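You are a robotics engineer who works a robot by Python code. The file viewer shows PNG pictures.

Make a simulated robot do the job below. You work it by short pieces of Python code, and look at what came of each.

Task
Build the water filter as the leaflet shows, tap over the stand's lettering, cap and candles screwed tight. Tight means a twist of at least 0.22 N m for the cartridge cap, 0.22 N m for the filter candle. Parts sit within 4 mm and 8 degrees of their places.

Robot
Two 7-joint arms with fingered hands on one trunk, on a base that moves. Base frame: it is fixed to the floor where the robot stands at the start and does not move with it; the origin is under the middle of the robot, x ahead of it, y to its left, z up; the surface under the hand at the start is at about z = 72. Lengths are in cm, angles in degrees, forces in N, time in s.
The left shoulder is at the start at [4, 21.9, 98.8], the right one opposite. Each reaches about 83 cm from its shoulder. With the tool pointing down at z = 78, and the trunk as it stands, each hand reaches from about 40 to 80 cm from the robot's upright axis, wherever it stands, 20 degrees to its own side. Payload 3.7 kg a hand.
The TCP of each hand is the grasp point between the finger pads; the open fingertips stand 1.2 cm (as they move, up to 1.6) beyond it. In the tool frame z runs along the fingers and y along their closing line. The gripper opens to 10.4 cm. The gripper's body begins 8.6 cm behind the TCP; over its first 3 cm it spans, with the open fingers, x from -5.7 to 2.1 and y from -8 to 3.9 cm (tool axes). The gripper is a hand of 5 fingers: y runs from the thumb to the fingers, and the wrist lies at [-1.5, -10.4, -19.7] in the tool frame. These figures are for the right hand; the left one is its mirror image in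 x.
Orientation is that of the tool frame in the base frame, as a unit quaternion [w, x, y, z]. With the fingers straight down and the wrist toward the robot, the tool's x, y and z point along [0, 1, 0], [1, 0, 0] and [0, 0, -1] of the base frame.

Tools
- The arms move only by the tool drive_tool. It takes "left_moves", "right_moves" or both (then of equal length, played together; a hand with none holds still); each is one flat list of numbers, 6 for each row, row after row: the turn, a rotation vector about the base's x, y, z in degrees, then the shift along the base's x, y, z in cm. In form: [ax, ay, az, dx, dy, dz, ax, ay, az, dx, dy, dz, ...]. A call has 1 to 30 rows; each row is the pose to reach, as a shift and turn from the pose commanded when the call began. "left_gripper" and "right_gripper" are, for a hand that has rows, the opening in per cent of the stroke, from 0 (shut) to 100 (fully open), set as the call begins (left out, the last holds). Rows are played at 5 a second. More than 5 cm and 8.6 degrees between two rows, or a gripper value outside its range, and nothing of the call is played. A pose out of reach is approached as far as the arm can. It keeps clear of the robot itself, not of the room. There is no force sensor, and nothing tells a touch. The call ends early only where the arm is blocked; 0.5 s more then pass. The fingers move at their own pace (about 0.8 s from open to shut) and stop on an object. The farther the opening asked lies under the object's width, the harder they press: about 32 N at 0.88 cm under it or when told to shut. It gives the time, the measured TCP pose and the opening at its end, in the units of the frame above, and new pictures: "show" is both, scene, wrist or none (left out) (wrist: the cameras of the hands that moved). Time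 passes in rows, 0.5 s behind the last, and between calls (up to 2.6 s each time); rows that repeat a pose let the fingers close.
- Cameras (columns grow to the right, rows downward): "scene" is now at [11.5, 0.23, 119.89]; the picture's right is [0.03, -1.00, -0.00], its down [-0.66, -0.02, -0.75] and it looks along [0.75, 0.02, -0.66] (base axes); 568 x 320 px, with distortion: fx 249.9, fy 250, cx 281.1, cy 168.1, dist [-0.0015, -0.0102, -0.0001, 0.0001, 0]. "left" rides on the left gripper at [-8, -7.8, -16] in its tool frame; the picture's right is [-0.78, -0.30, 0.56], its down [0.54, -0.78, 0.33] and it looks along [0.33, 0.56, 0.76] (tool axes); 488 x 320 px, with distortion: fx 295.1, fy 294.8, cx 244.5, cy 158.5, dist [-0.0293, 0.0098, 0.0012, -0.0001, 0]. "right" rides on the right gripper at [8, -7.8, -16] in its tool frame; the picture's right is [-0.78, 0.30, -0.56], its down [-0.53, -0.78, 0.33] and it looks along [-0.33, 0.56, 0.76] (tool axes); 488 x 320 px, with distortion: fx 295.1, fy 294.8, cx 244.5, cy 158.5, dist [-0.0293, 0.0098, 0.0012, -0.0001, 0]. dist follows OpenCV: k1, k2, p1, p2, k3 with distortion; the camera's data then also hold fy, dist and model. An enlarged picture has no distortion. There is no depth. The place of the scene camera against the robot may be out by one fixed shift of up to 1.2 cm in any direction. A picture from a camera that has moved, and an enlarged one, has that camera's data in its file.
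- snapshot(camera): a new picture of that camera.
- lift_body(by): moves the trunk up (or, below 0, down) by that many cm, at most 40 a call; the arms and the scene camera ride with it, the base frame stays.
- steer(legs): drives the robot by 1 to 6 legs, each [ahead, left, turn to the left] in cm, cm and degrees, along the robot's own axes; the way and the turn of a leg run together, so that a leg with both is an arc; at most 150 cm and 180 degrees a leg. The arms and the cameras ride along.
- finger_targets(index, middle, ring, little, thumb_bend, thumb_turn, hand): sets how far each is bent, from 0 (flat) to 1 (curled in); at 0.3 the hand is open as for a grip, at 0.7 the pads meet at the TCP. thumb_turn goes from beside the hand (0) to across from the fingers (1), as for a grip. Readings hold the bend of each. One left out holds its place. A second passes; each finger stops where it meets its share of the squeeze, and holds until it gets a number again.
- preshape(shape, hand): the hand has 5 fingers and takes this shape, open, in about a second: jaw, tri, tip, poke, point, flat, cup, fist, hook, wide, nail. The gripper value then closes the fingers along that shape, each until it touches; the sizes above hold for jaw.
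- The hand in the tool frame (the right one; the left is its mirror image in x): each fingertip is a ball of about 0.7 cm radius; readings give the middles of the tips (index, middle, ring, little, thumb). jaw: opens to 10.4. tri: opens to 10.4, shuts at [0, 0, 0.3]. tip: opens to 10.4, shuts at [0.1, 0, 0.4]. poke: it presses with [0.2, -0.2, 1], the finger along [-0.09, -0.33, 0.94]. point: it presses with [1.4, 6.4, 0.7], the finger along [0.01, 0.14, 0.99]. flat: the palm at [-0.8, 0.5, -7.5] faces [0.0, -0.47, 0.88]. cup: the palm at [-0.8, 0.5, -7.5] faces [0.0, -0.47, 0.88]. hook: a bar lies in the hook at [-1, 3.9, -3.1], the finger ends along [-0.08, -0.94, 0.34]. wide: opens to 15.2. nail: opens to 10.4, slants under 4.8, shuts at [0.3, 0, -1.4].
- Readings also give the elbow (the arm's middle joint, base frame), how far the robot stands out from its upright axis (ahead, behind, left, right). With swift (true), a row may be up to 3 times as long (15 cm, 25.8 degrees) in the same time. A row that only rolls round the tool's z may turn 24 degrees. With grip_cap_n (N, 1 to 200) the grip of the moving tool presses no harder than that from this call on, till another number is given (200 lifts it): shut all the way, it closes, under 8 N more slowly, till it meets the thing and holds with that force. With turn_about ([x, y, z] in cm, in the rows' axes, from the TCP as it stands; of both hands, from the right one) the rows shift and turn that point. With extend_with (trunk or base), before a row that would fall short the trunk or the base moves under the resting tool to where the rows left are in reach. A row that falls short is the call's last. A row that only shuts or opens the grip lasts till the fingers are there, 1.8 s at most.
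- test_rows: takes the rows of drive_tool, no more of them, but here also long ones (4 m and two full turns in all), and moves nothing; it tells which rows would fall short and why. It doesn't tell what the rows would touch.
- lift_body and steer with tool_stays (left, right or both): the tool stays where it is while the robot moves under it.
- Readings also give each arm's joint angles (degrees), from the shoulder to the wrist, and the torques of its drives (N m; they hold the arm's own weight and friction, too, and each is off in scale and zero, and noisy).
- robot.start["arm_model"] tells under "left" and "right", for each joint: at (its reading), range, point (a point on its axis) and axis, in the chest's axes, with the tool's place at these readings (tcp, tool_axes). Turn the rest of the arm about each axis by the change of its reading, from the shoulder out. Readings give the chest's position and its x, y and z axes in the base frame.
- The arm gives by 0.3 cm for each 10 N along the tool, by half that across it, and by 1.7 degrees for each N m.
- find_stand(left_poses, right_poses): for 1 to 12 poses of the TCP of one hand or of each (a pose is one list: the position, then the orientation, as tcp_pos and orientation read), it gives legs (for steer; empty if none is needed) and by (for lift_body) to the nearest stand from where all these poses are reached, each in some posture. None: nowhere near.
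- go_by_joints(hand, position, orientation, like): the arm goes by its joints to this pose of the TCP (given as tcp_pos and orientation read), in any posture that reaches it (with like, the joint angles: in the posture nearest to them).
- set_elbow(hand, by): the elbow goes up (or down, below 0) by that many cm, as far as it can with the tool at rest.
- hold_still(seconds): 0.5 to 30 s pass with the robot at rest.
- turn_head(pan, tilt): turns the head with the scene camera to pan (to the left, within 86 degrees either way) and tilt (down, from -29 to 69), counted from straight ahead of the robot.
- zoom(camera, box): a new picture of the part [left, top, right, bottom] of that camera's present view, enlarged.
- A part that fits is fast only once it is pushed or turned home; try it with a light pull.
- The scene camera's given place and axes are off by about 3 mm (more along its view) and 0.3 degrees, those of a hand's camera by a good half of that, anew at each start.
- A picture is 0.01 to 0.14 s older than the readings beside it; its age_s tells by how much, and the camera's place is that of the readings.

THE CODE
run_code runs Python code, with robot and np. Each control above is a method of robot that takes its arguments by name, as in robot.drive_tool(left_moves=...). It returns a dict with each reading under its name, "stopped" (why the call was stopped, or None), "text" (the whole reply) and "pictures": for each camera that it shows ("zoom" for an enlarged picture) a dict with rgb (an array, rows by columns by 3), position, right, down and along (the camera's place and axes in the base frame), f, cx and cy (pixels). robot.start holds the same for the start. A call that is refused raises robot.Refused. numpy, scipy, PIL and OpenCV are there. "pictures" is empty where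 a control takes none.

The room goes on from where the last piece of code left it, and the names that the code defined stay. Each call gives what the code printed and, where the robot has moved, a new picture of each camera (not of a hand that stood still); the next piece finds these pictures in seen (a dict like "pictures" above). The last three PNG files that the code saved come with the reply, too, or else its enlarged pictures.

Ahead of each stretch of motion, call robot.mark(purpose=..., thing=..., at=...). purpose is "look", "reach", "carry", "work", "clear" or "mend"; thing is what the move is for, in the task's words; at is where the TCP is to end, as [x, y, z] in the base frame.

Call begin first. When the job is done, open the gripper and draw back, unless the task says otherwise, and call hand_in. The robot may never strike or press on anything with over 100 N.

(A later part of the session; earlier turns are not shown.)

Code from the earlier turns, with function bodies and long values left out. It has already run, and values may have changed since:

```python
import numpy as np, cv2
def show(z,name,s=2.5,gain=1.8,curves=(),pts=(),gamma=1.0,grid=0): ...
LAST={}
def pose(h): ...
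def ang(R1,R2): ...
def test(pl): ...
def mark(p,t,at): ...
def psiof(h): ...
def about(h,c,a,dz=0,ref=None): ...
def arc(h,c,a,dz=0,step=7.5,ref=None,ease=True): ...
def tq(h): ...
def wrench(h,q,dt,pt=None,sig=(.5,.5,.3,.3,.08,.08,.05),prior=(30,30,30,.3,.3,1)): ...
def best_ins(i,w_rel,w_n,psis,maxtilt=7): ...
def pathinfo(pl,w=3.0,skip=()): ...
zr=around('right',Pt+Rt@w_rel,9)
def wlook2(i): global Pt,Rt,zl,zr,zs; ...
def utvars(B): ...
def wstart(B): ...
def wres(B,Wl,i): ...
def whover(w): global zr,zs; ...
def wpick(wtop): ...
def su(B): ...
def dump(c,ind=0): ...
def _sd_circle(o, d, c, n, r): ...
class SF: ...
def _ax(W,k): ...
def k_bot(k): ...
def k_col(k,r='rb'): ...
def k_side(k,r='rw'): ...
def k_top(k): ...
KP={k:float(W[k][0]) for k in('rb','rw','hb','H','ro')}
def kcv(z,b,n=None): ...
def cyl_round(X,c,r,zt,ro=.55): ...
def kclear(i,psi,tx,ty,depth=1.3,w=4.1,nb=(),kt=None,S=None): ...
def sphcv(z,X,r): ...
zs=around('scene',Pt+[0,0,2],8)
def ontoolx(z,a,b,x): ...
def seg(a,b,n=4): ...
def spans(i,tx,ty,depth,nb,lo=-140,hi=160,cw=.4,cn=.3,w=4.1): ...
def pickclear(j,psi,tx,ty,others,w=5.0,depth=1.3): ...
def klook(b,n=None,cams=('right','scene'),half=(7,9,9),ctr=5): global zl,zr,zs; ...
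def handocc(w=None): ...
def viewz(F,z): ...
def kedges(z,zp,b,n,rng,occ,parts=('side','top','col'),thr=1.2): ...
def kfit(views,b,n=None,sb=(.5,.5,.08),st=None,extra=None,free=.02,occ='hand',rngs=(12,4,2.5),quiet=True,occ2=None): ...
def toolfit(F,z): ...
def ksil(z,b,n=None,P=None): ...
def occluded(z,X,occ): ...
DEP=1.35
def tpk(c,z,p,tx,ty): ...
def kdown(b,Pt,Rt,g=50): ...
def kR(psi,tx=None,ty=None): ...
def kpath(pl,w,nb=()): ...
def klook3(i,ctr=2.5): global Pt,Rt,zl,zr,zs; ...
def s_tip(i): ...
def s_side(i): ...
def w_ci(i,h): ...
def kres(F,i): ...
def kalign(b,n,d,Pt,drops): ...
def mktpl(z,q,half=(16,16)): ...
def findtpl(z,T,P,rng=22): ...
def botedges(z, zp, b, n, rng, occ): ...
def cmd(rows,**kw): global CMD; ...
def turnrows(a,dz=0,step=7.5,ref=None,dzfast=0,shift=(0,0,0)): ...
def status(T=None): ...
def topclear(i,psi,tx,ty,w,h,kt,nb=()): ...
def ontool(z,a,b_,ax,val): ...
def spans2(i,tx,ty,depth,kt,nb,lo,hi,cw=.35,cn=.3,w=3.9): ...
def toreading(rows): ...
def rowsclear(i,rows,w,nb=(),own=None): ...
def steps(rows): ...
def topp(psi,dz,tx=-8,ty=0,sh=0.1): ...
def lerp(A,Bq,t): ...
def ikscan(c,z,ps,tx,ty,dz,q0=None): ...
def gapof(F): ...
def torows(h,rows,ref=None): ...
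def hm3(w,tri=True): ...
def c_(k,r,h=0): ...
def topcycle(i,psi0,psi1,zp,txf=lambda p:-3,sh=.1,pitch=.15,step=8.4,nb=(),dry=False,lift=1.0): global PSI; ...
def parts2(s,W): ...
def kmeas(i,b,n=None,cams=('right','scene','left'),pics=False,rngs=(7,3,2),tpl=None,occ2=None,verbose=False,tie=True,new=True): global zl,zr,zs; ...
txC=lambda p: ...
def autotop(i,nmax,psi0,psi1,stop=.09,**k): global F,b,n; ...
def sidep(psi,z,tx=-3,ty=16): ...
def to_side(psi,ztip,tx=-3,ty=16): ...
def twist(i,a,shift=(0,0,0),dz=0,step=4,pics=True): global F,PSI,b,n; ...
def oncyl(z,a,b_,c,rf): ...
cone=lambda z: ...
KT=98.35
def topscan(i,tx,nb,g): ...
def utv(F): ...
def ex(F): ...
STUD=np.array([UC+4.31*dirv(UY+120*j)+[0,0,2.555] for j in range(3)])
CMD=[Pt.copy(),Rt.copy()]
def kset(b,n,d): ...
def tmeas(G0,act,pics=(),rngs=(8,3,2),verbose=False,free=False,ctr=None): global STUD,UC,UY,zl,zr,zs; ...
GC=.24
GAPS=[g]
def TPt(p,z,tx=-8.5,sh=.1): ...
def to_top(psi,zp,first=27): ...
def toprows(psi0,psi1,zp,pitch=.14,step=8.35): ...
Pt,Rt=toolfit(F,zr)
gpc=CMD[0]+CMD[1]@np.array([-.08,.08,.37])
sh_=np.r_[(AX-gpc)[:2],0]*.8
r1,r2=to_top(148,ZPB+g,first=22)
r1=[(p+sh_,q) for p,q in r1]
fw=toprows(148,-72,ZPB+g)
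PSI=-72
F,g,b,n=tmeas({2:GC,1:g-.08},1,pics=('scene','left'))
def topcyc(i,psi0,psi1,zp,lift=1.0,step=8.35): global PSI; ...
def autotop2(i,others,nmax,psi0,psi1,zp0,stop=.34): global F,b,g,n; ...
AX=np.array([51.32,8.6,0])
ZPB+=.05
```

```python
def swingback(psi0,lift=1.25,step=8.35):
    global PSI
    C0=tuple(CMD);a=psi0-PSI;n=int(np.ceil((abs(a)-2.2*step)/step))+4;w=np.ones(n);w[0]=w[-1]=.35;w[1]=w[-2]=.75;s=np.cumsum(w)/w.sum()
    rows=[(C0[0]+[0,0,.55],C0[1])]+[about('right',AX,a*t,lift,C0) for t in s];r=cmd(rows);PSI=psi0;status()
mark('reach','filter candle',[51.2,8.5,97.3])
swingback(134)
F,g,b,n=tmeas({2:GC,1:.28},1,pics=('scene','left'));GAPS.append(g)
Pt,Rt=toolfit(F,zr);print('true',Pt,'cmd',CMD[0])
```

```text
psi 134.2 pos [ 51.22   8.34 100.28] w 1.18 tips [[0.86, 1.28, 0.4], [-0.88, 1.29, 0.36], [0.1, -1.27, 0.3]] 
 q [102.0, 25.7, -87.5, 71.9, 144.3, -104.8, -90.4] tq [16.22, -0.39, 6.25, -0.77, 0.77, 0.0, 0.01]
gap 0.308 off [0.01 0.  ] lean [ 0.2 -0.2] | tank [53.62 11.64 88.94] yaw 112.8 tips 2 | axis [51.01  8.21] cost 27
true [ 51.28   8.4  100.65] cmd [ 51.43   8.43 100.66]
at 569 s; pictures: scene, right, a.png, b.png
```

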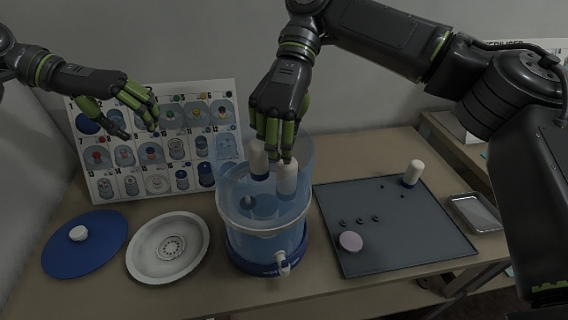

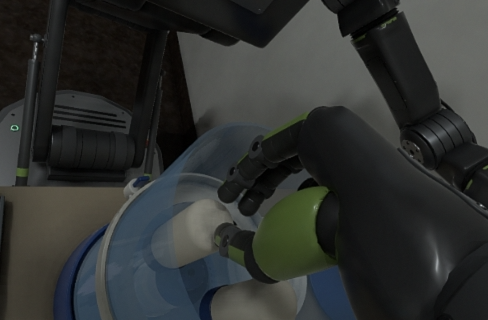

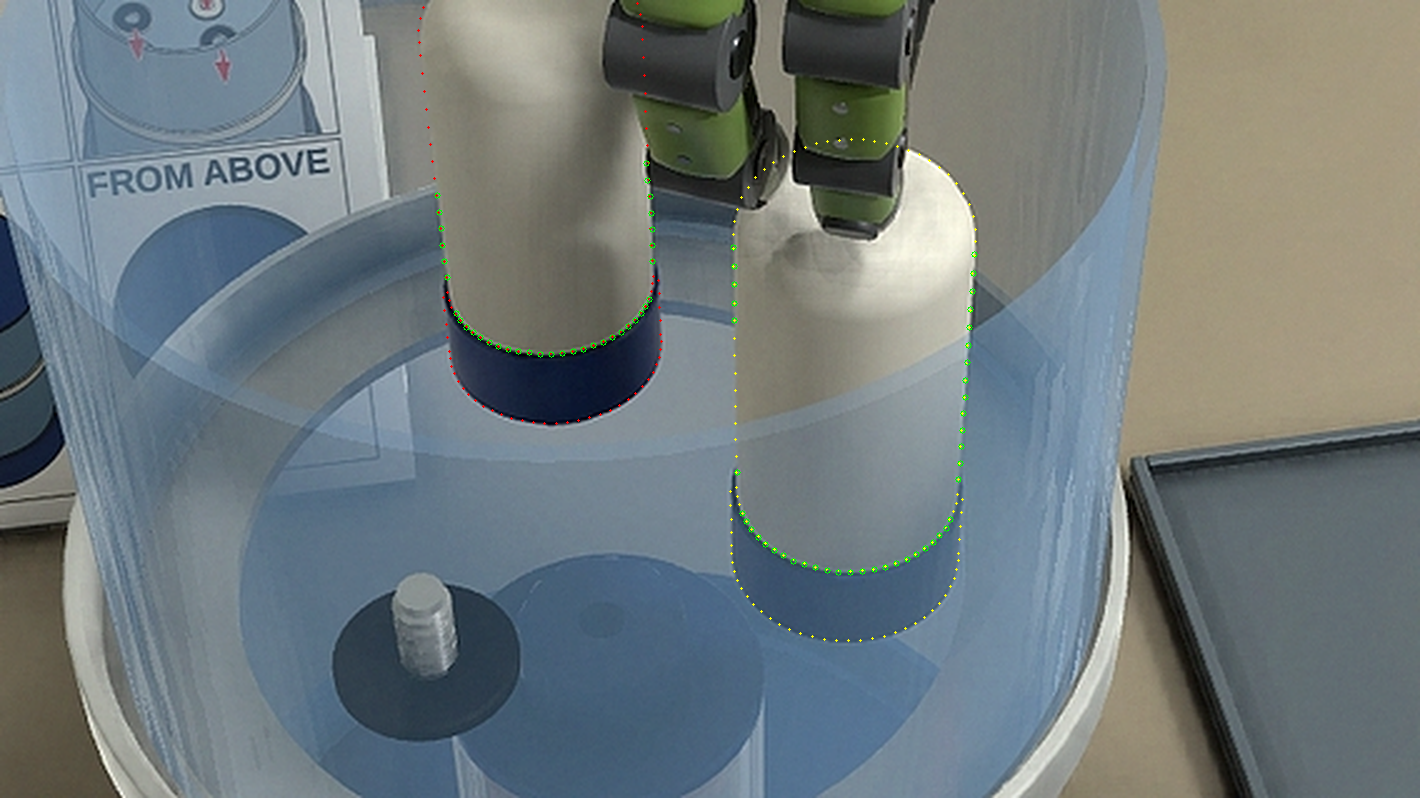

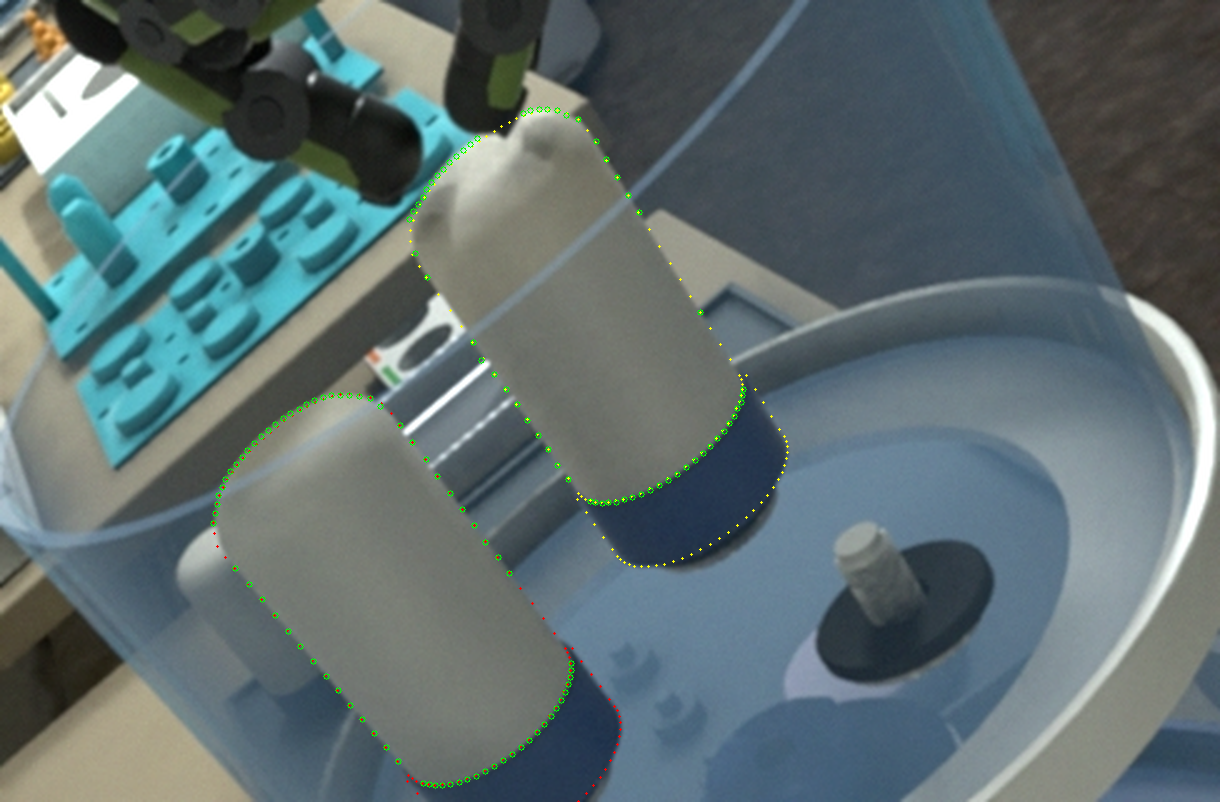

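```python
AX=np.array([51.11,8.24,0])
def to_side2(psi,ztip,tx,ty):
    E0=tuple(CMD);E1=sidep(psi,ztip+2.8,tx,ty);n_=max(4,int(np.ceil(ang(E0[1],E1[1])/7.8))+1)
    w=np.ones(n_);w[0]=w[-1]=.55;s=np.cumsum(w)/w.sum()
    return [lerp(E0,E1,t) for t in s]+[sidep(psi,ztip+d,tx,ty) for d in(1.9,.9,.25,0)]
rows=to_side2(157,KT+.05-1.35,-1,15)
print(steps(rows),rowsclear(1,rows,4.2,(2,)),rowsclear(1,rows,4.2,own=KT),test({'right':toreading(rows)})[:22])
r=cmd(rows,right_gripper=42);PSI=157;TF=np.array(tq('right'));status()
F,g,b,n=tmeas({2:GC,1:g},1);Pt,Rt=toolfit(F,zr);gp=Rt.T@(b+n*(KP['H']-DEP)-Pt);print('grip pt',gp);show(zr,'a.png',gain=2)
```

```text
(np.float64(1.0), np.float64(7.2)) [1.8, 2.1, 1.8, 1.5, 1.4, 1.3, 1.1, 1.1, 1.1] [1.3, 1.3, 1.3, 1.1, 1.0, 0.4, 0.1, 0.1, 0.1] every row is in reach

 psi 157.3 pos [50.96  8.15 97.18] w 4.29 tips [[0.93, 2.9, 0.41], [-0.91, 2.91, 0.4], [-0.01, -2.99, 0.31]] 
 q [114.2, 8.9, -114.7, 66.5, 147.2, -112.7, -112.4] tq [16.64, 0.71, 5.21, -2.79, 0.63, -0.63, 0.0]
gap 0.251 off [0.01 0.01] lean [0.1 0.1] | tank [53.61 11.56 88.96] yaw 113.1 tips 2 | axis [51.02  8.12] cost 116
grip pt [-0.05 -0.05  0.22]
at 572 s; pictures: scene, right, a.png
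```

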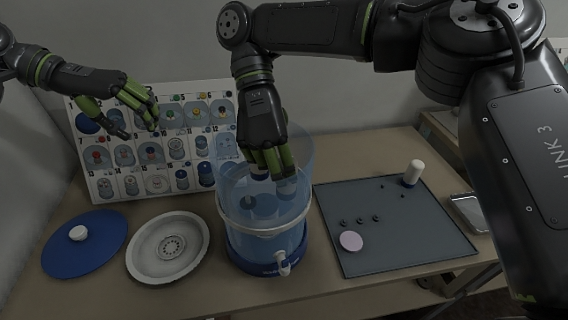

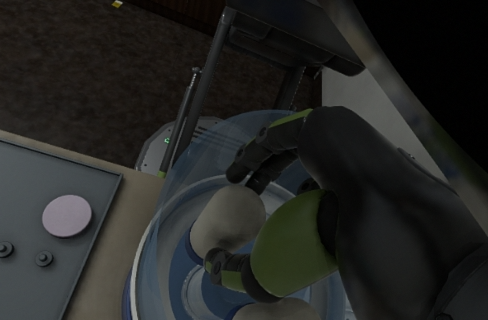

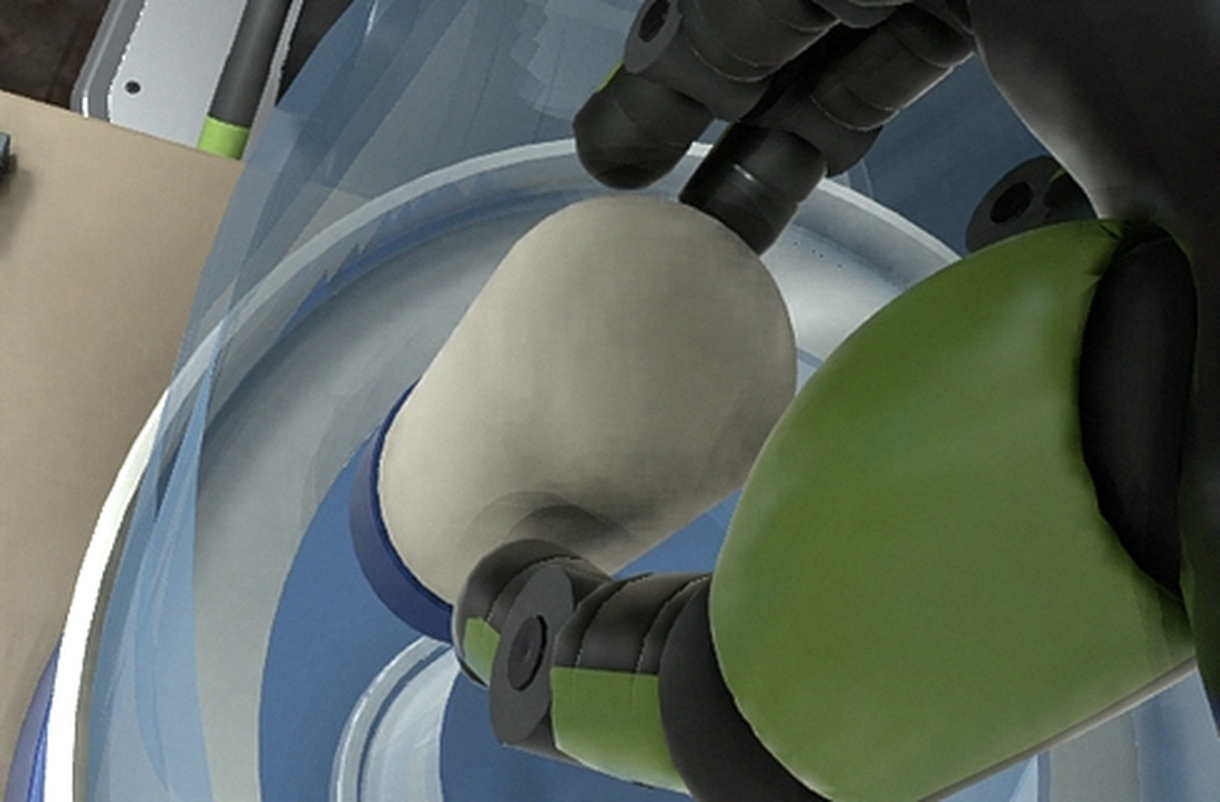

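```python
mark('work','filter candle',CMD[0])
C0=tuple(CMD)
r=cmd([C0,C0,(C0[0]-[0,0,.4],C0[1]),(C0[0]-[0,0,.8],C0[1]),(C0[0]-[0,0,1.0],C0[1])],right_gripper=15,grip_cap_n=28);T1=np.array(tq('right'));status()
print('wrench',np.round(wrench('right',LAST['right_joint angles'],T1-TF,pt=(0,0,.37))[0],2));LAG0=psiof('right')-PSI
def twist2(i,others,a,shift=(0,0,0),dz=0,step=4):
    global PSI,F,g,b,n
    r=cmd(turnrows(-a,dz,step,shift=shift));PSI-=a;status();AX[:2]+=np.array(shift)[:2]
    print(' psi lag %.2f'%(psiof('right')-PSI-LAG0),'wrench',np.round(wrench('right',LAST['right_joint angles'],np.array(tq('right'))-TF,pt=(0,0,.37))[0],2))
    F,g,b,n=tmeas({**others,i:g},i,pics=('scene',))
twist2(1,{2:GC},24)
```

```text
psi 157.4 pos [50.93  8.31 97.13] w 2.56 tips [[1.04, 2.12, 0.32], [-0.94, 2.18, 0.4], [0.13, -2.18, 0.28]] 
 q [113.7, 8.7, -114.4, 66.0, 146.7, -112.8, -112.5] tq [9.06, -1.09, 2.33, -1.27, -0.1, 1.44, -0.41]
wrench [  0.46   1.71 -18.67  -0.02   0.17   0.04]
 psi 133.6 pos [50.97  8.3  97.1 ] w 2.56 tips [[1.04, 2.12, 0.32], [-0.85, 2.1, 0.31], [0.06, -2.35, 0.29]] 
 q [112.0, 16.0, -111.9, 68.2, 150.8, -103.7, -93.2] tq [9.61, -0.57, 2.09, -0.82, -0.54, 1.12, -0.34]
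 psi lag 0.28 wrench [ -0.93   2.6  -18.     0.05  -0.15  -0.09]
gap 0.238 off [0.   0.01] lean [0.1 0. ] | tank [53.53 11.64 88.97] yaw 112.4 tips 2 | axis [50.9   8.23] cost 19
at 575 s; pictures: scene, right, a.png
```

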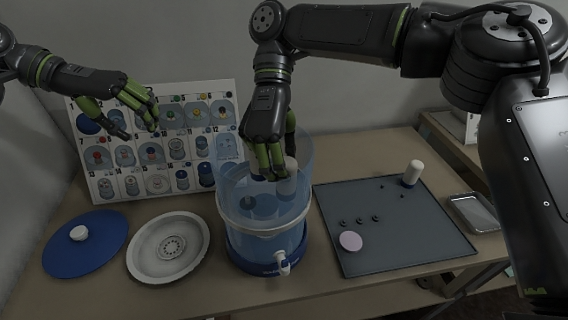

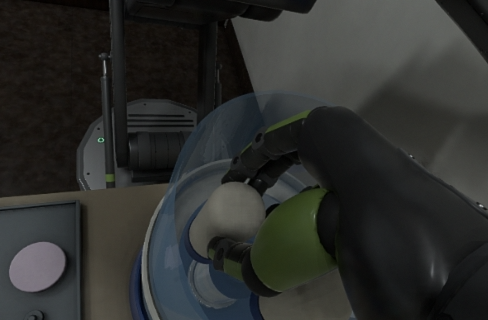

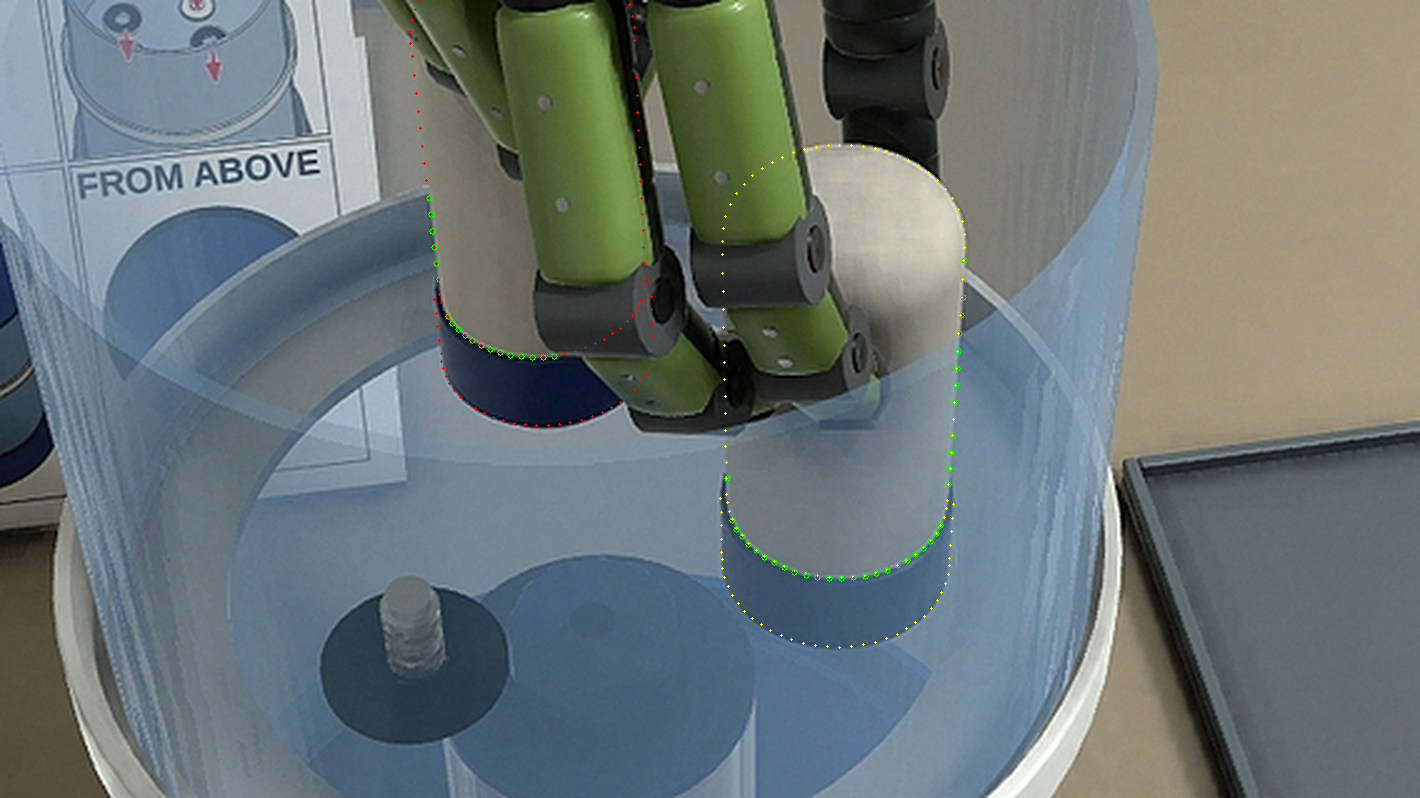

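```python
twist2(1,{2:GC},21)
```

```text
psi 112.5 pos [50.97  8.17 96.94] w 2.59 tips [[1.04, 2.12, 0.32], [-0.85, 2.1, 0.31], [0.02, -2.29, 0.24]] 
 q [108.0, 25.2, -102.9, 74.7, 147.1, -94.2, -72.8] tq [9.84, -1.75, 2.38, 0.0, -0.56, 0.98, -0.28]
 psi lag 0.19 wrench [ -1.85   7.04 -17.21  -0.19  -0.46  -0.16]
gap 0.302 off [0.01 0.01] lean [ 0.1 -0. ] | tank [53.49 11.75 88.96] yaw 112.2 tips 2 | axis [50.84  8.34] cost 16
at 578 s; pictures: scene, right, a.png
```

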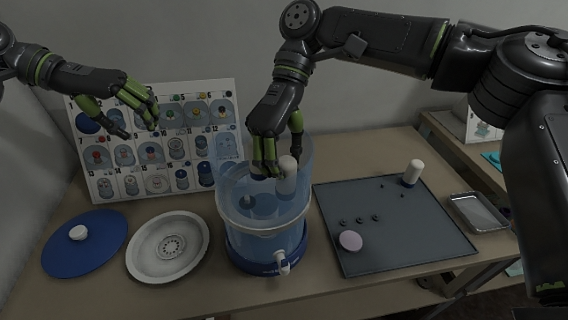

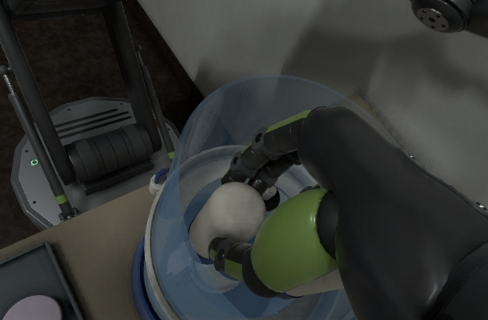

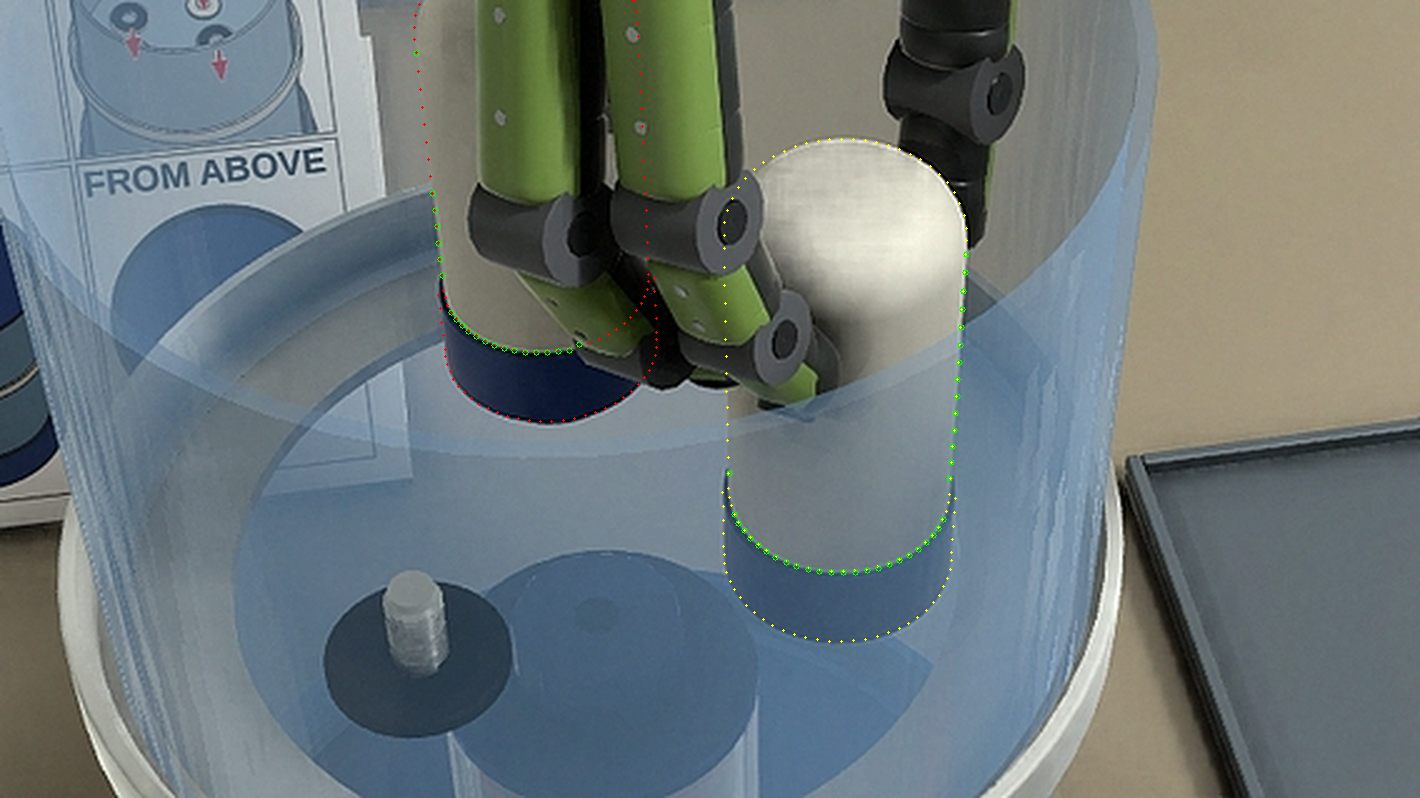

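```python
def regrip(i,psi0,press=1.0,shift=(0,0,0)):
    global PSI,TF,LAG0
    C0=tuple(CMD);mark('reach','filter candle',C0[0]+[0,0,press])
    A=arc('right',AX,psi0-PSI,0,8.3,ref=C0);n=len(A)
    rows=[(C0[0]+[0,0,press*.75],C0[1])]+[(p+[0,0,press]+np.array(shift)*(j+1)/n,q) for j,(p,q) in enumerate(A)]
    r=cmd(rows,right_gripper=41);PSI=psi0;AX[:2]+=np.array(shift)[:2];TF=np.array(tq('right'));print('open',pose('right')[0],'%.1f'%psiof('right'))
    mark('work','filter candle',CMD[0]);C0=tuple(CMD)
    r=cmd([C0,C0,(C0[0]-[0,0,.45*press],C0[1]),(C0[0]-[0,0,.85*press],C0[1]),(C0[0]-[0,0,press],C0[1])],right_gripper=15,grip_cap_n=28);LAG0=psiof('right')-PSI
    print('wrench',np.round(wrench('right',LAST['right_joint angles'],np.array(tq('right'))-TF,pt=(0,0,.37))[0],2),LAST['right_fingertips'][4])
def felt(): return psiof('right')-PSI-LAG0>.45 or LAST['right_fingertips'][4][0]<-.2
regrip(1,159,shift=(-.05,.03,0))
twist2(1,{2:GC},24)
if not felt(): twist2(1,{2:GC},23)
```

```text
open [50.99  8.18 97.19] 159.6
wrench [  1.47   1.77 -19.88  -0.02   0.26   0.07] [0.22, -2.35, 0.26]
 psi 135.6 pos [50.93  8.33 96.99] w 2.56 tips [[0.98, 1.9, 0.35], [-0.84, 2.01, 0.37], [0.1, -2.33, 0.32]] 
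 q [111.4, 15.6, -110.4, 67.8, 149.7, -105.2, -94.0] tq [8.63, -1.28, 1.57, 0.23, -0.5, 1.23, -0.31]
 psi lag 0.24 wrench [ -1.98   3.69 -19.41  -0.02  -0.09  -0.08]
gap 0.230 off [0.   0.01] lean [0.1 0.1] | tank [53.53 11.54 88.99] yaw 112.6 tips 2 | axis [50.91  8.12] cost 162
 psi 112.4 pos [51.03  8.27 97.06] w 2.55 tips [[0.98, 1.9, 0.35], [-0.84, 2.01, 0.37], [0.07, -2.36, 0.22]] 
 q [108.7, 25.1, -103.9, 74.7, 147.7, -93.8, -73.1] tq [8.81, -1.82, 1.27, -0.03, -0.91, 0.61, -0.32]
 psi lag 0.11 wrench [ -0.25   5.01 -17.98  -0.12  -0.     0.06]
gap 0.292 off [0.01 0.01] lean [ 0.1 -0. ] | tank [53.55 11.61 88.97] yaw 112.3 tips 2 | axis [50.91  8.2 ] cost 15
at 585 s; pictures: scene, a.png
```

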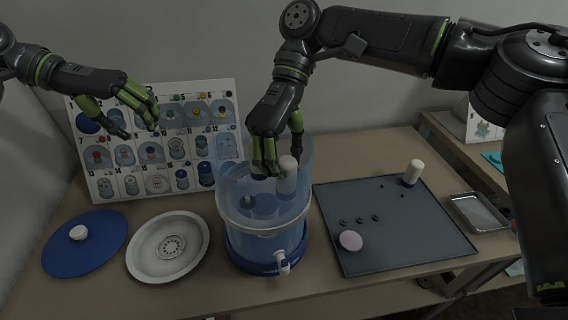

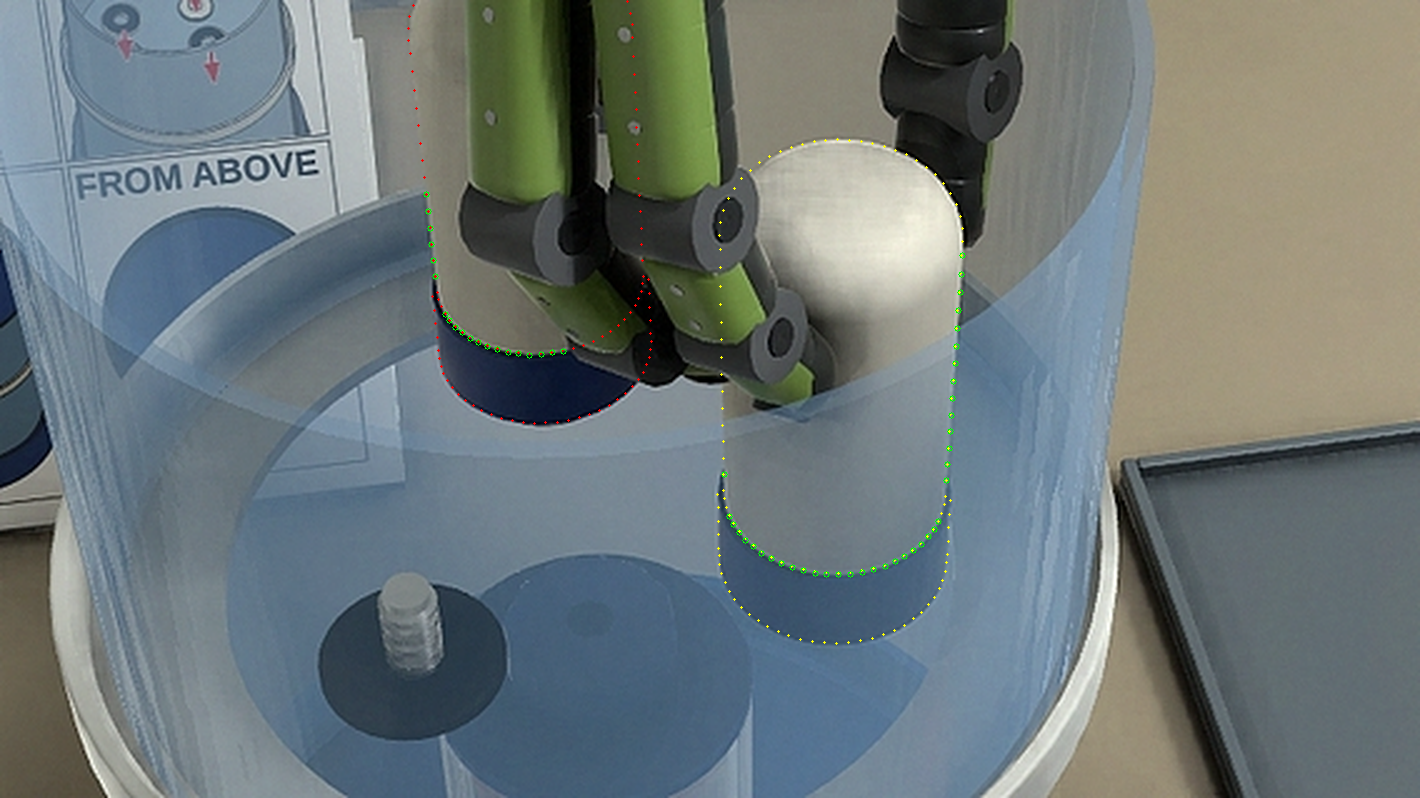

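```python
for it in range(3):
    regrip(1,159)
    twist2(1,{2:GC},24)
    if felt(): break
    twist2(1,{2:GC},23)
    if felt(): break
```

```text
open [51.02  8.32 97.14] 159.1
wrench [ -3.02  -0.4  -20.93   0.07   0.11  -0.04] [0.02, -2.18, 0.37]
 psi 135.5 pos [51.03  8.26 97.13] w 2.7 tips [[1.06, 2.12, 0.44], [-0.81, 2.07, 0.34], [0.02, -2.18, 0.37]] 
 q [111.6, 15.5, -110.8, 67.9, 149.7, -105.0, -94.0] tq [9.49, -0.79, 1.95, 0.17, -0.24, 0.85, -0.22]
 psi lag 0.24 wrench [ -4.07   1.8  -18.56   0.22  -0.21  -0.24]
gap 0.204 off [0.   0.01] lean [ 0.2 -0. ] | tank [53.57 11.53 88.98] yaw 112.4 tips 2 | axis [50.94  8.11] cost 426
 psi 112.2 pos [51.06  8.21 97.11] w 2.7 tips [[1.06, 2.12, 0.44], [-0.81, 2.07, 0.34], [0.02, -2.18, 0.37]] 
 q [108.1, 25.2, -103.5, 75.1, 147.0, -93.6, -72.8] tq [9.77, -2.08, 2.39, 0.93, -0.2, 0.5, -0.18]
 psi lag -0.04 wrench [ -4.61   6.15 -16.99  -0.02  -0.43  -0.2 ]
gap 0.236 off [0.01 0.01] lean [ 0.1 -0.2] | tank [53.56 11.68 88.97] yaw 112.4 tips 2 | axis [50.93  8.27] cost 15
open [51.    8.17 97.23] 159.5
wrench [ -0.02   2.78 -19.76  -0.07   0.32   0.02] [0.01, -2.25, 0.19]
 psi 135.7 pos [51.03  8.24 97.01] w 2.76 tips [[1.04, 2.1, 0.34], [-0.97, 2.06, 0.34], [0.07, -2.2, 0.25]] 
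 q [111.0, 15.5, -110.4, 67.6, 149.5, -105.2, -94.1] tq [8.36, -1.34, 1.97, -0.91, -0.61, 1.77, -0.49]
 psi lag 0.19 wrench [  2.75   3.85 -19.28   0.14   0.24  -0.04]
gap 0.177 off [0.   0.01] lean [ 0.1 -0. ] | tank [53.52 11.65 88.97] yaw 112.2 tips 2 | axis [50.88  8.24] cost 452
 psi 112.4 pos [51.05  8.22 96.99] w 2.76 tips [[0.89, 2.05, 0.39], [-0.97, 2.06, 0.34], [0.07, -2.2, 0.25]] 
 q [108.4, 25.2, -103.6, 74.7, 147.5, -93.9, -73.0] tq [8.54, -2.39, 1.72, -0.25, -0.75, 0.83, -0.28]
 psi lag -0.09 wrench [  1.25   6.04 -17.69  -0.13   0.23   0.09]
gap 0.241 off [0.01 0.01] lean [ 0.1 -0. ] | tank [53.58 11.76 88.97] yaw 111.9 tips 2 | axis [50.92  8.37] cost 13
open [51.11  8.29 97.33] 159.5
wrench [ -1.07   2.24 -18.65  -0.02   0.16  -0.02] [0.04, -2.18, 0.28]
 psi 135.9 pos [50.98  8.28 96.95] w 2.81 tips [[0.93, 2.03, 0.42], [-0.94, 2.05, 0.29], [0.04, -2.18, 0.28]] 
 q [111.3, 15.5, -110.5, 67.9, 149.4, -105.1, -94.1] tq [9.26, -0.96, 2.17, -0.69, -0.52, 1.5, -0.3]
 psi lag 0.58 wrench [  0.14   3.68 -17.05   0.02  -0.14  -0.22]
gap 0.170 off [0.01 0.01] lean [ 0. -0.] | tank [53.56 11.71 88.97] yaw 112.1 tips 2 | axis [50.91  8.31] cost 501
at 607 s; pictures: scene, right, a.png
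```

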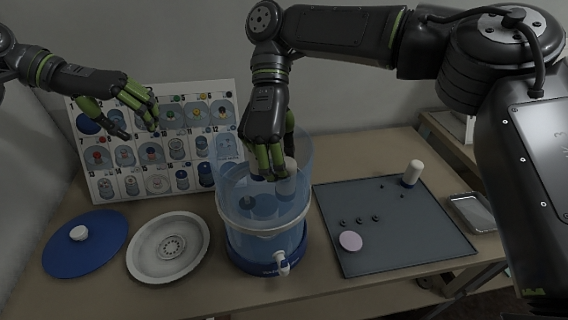

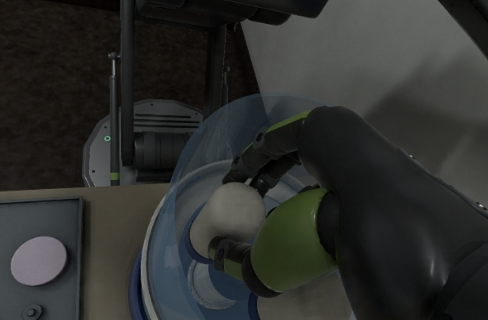

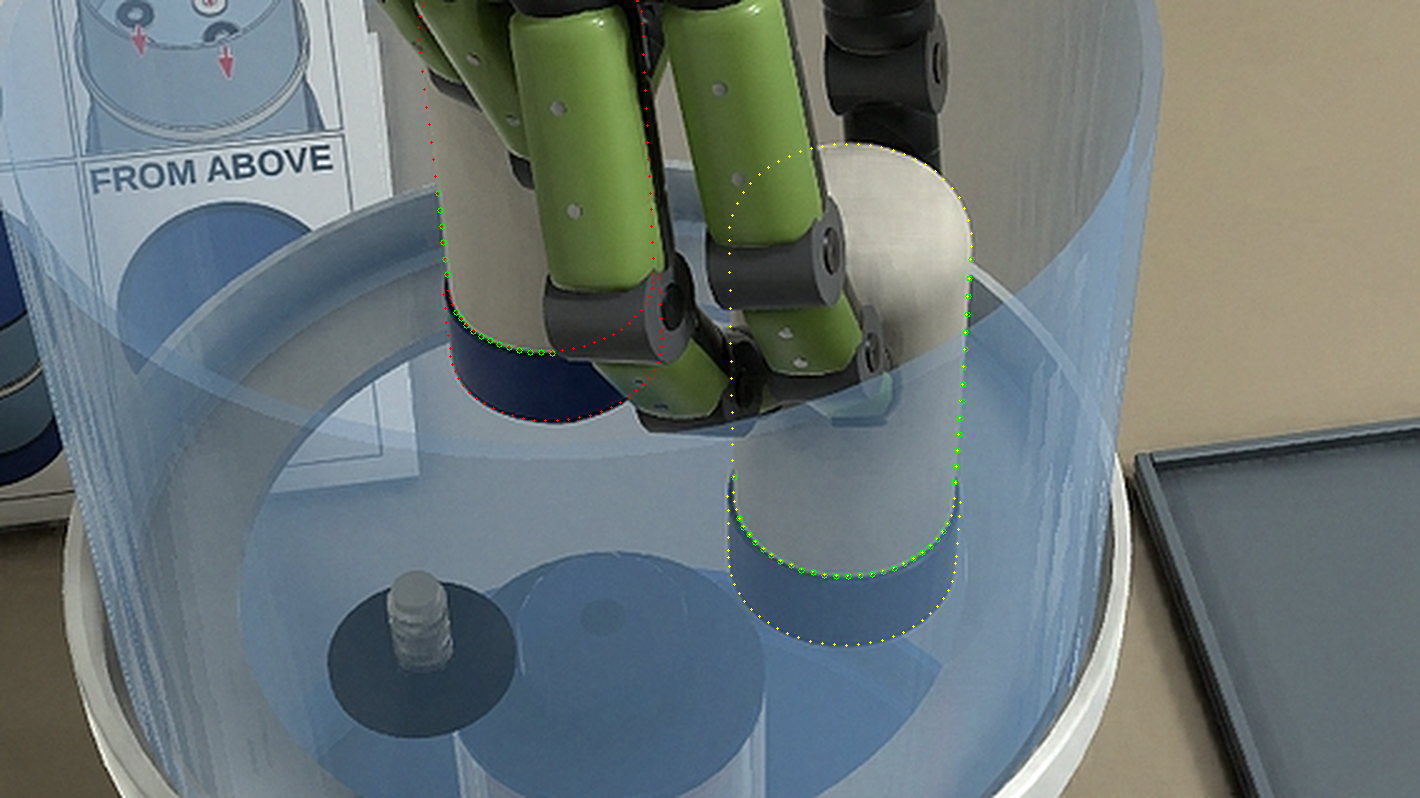

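```python
import inspect
mark('work','filter candle',CMD[0])
twist2(1,{2:GC},23)
```

```text
psi 112.9 pos [50.91  8.15 96.94] w 2.76 tips [[1.03, 2.04, 0.32], [-0.93, 2.13, 0.29], [-0.36, -2.15, 0.23]] 
 q [108.6, 25.1, -103.7, 74.8, 147.5, -94.3, -73.2] tq [8.08, -1.81, 1.67, -0.62, -0.7, 1.39, -0.18]
 psi lag 0.64 wrench [  0.8    6.63 -18.18   0.04  -0.03  -0.35]
gap 0.228 off [0.01 0.01] lean [ 0.1 -0. ] | tank [53.59 11.7  88.95] yaw 111.9 tips 2 | axis [50.92  8.31] cost 13
at 609 s; pictures: scene, right, a.png
```

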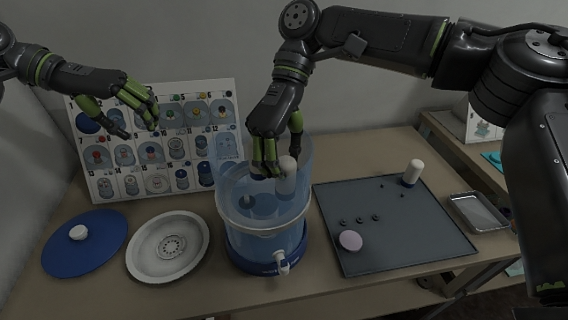

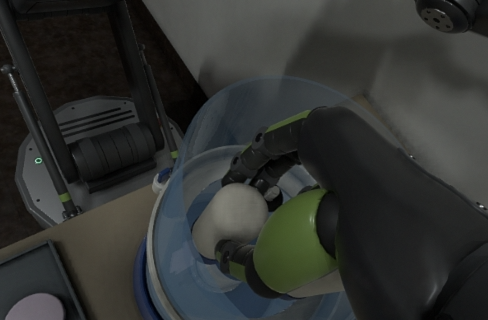

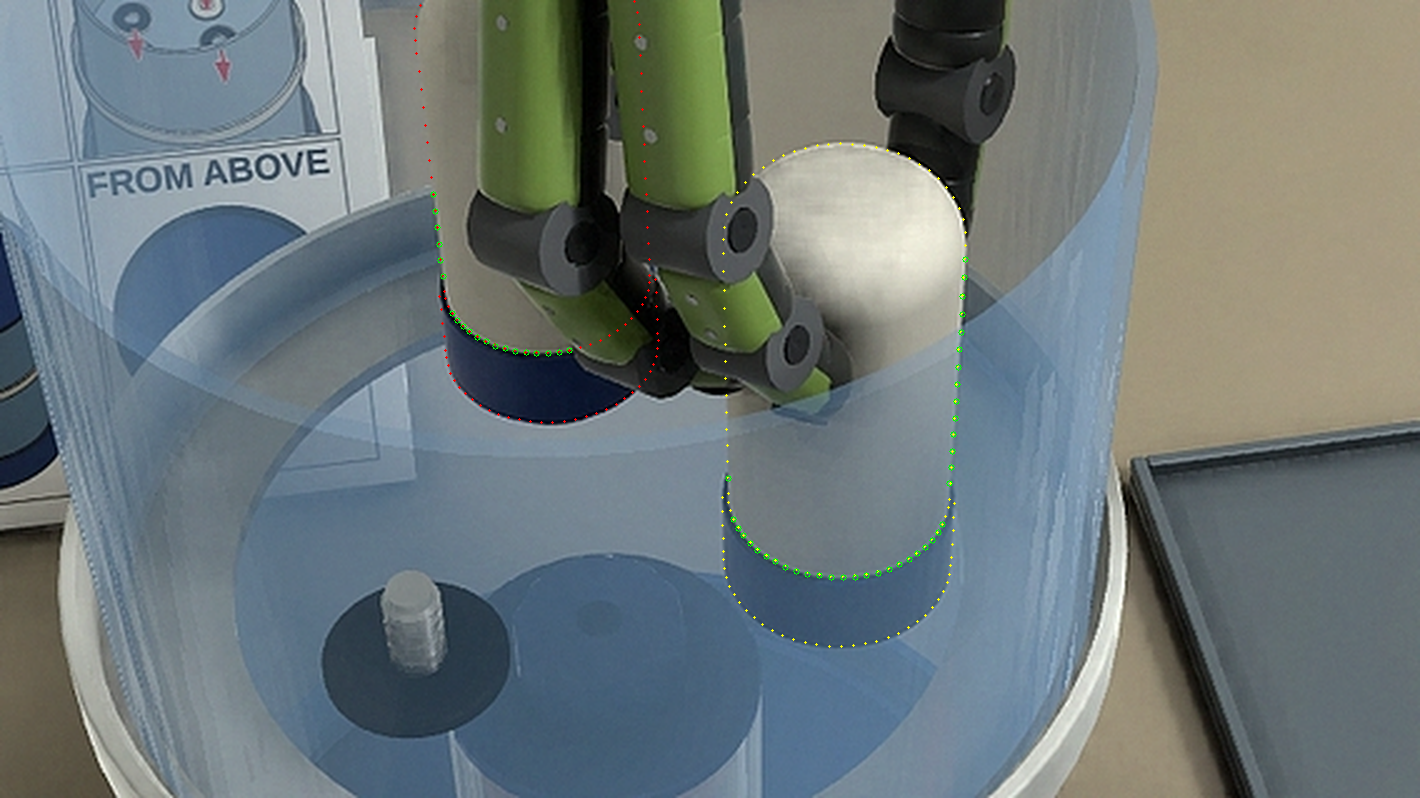

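```python
for a in (3,5,8):
    rows=turnrows(-a,0,3)
    try: print(a,rowsclear(1,rows,2.76,[2]))
    except Exception as e: print(e)
print(test({'right':turnrows(-6,0,3)})[:300])
```

```text
3 [0.1, 0.1, 0.1]
5 [0.1, 0.1, 0.1, 0.1]
8 [0.1, 0.1, 0.1, 0.1, 0.1]
every row is in reach
right fingertips at the last pose, as now bent (base frame): [[49.7, 10.0, 95.7], [51.4, 10.6, 95.2], [55.3, 8.7, 101.3], [56.6, 9.1, 101.5], [52.1, 6.2, 95.3]]
at 609 s; pictures: scene
```

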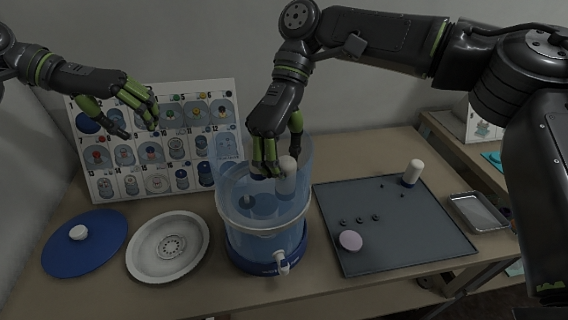

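```python
P,R=pose('right');dz=P[2]-CMD[0][2];print(dz)
for a in (0.01,3,5,8):
    rows=[(p+[0,0,dz],q) for p,q in turnrows(-a,0,3)]
    print(a,rowsclear(1,rows,2.76,[2])[-1],rowsclear(1,rows,2.76,[])[-1],rowsclear(1,[(p+[0,0,.5],q) for p,q in rows],4.4,[2])[-1])
```

```text
0.5237068843770061
0.01 0.6 0.9 0.5
3 0.6 0.7 0.3
5 0.6 0.7 0.2
8 0.5 0.5 0.1
at 609 s; pictures: none, as the robot has not moved
```

```python
twist2(1,{2:GC},4,step=2)
```

```text
psi 108.9 pos [50.9   8.16 96.94] w 2.71 tips [[1.03, 2.04, 0.32], [-0.9, 2.28, 0.38], [-0.51, -2.3, 0.21]] 
 q [106.2, 27.1, -99.9, 76.7, 144.5, -92.6, -68.4] tq [8.81, -1.38, 1.71, -0.83, -1.05, 1.4, -0.22]
 psi lag 0.68 wrench [  1.52   6.32 -17.42  -0.06  -0.25  -0.38]
gap 0.244 off [0.01 0.01] lean [ 0.1 -0.1] | tank [53.6  11.8  88.93] yaw 111.5 tips 2 | axis [50.91  8.43] cost 14
at 610 s; pictures: scene, right, a.png
```

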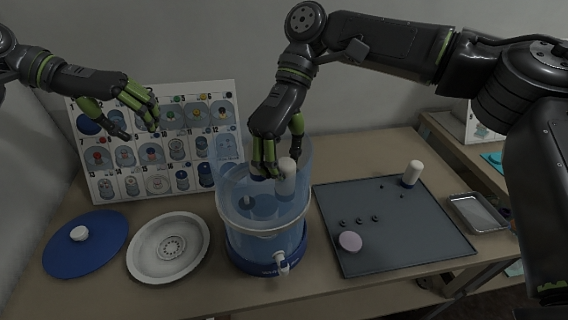

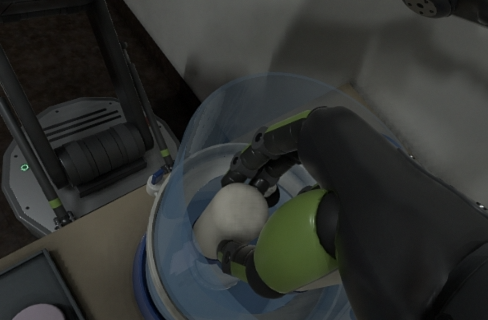

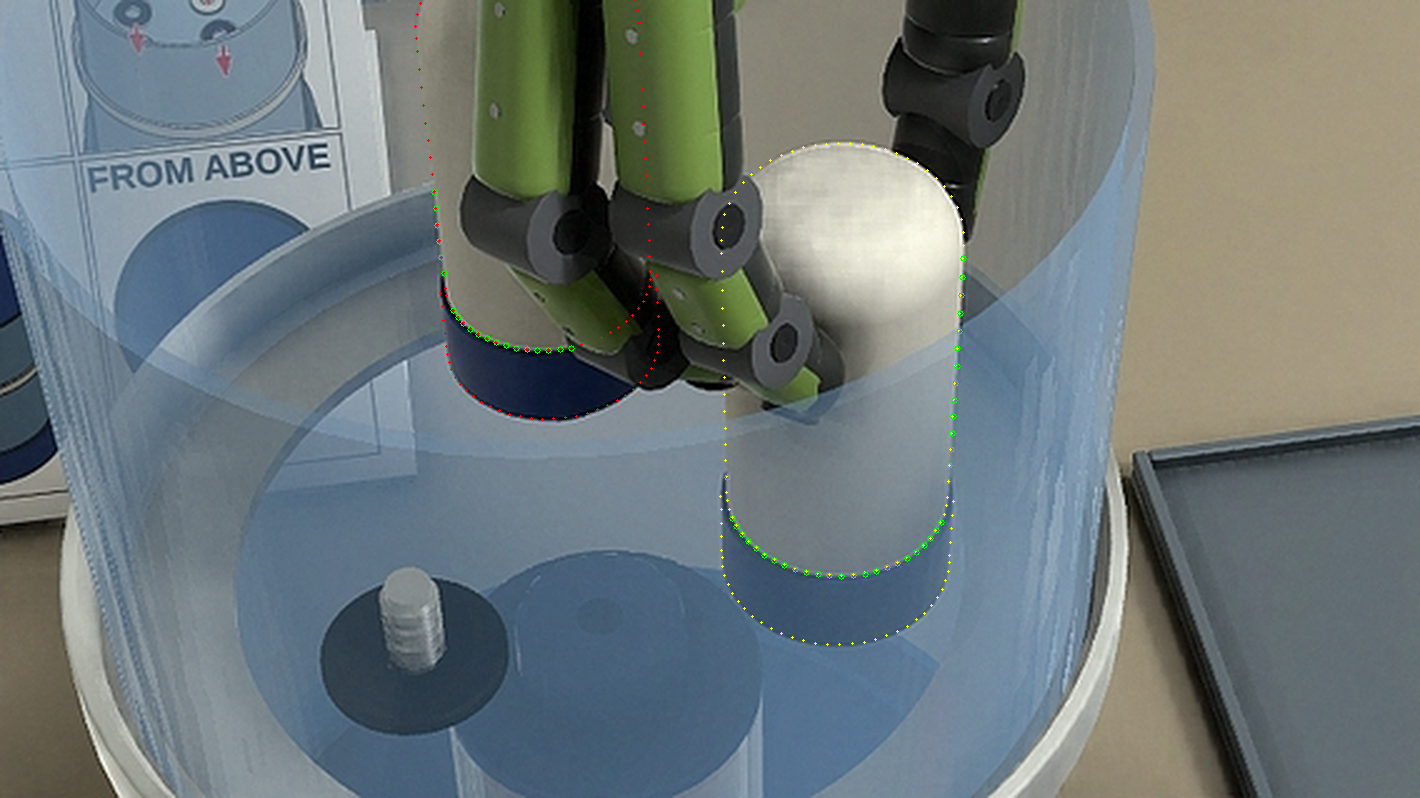

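```python
Tb=np.array(tq('right'));psb=psiof('right');qb=list(LAST['right_joint angles'])
C0=tuple(CMD);mark('clear','filter candle',C0[0]+[0,0,3.5])
rows=[(C0[0]+[0,0,z],C0[1]) for z in(.5,.9,1.2,1.6)]
print(rowsclear(1,rows,4.3,[2]))
r=cmd(rows,right_gripper=41);status()
print('spring-back %.2f'%(psb-psiof('right')),'wrench',np.round(wrench('right',qb,Tb-np.array(tq('right')),pt=(0,0,.37))[0],2))
F,g,b,n=tmeas({2:GC,1:.235},1,pics=('scene',))
```

```text
[0.1, 0.2, 0.2, 0.3]
 psi 108.3 pos [51.12  8.11 97.88] w 4.36 tips [[0.86, 2.87, 0.47], [-0.91, 2.84, 0.47], [-0.04, -2.98, 0.34]] 
 q [106.7, 27.1, -99.1, 76.3, 144.8, -93.4, -67.2] tq [16.07, -1.01, 6.44, -1.4, 0.82, 0.02, 0.0]
spring-back 0.60 wrench [  1.71   1.63 -18.56   0.33   0.02  -0.39]
gap 0.243 off [0. 0.] lean [ 0.2 -0.1] | tank [53.68 11.79 88.92] yaw 111.5 tips 2 | axis [50.99  8.41] cost 13
at 612 s; pictures: scene, right, a.png
```

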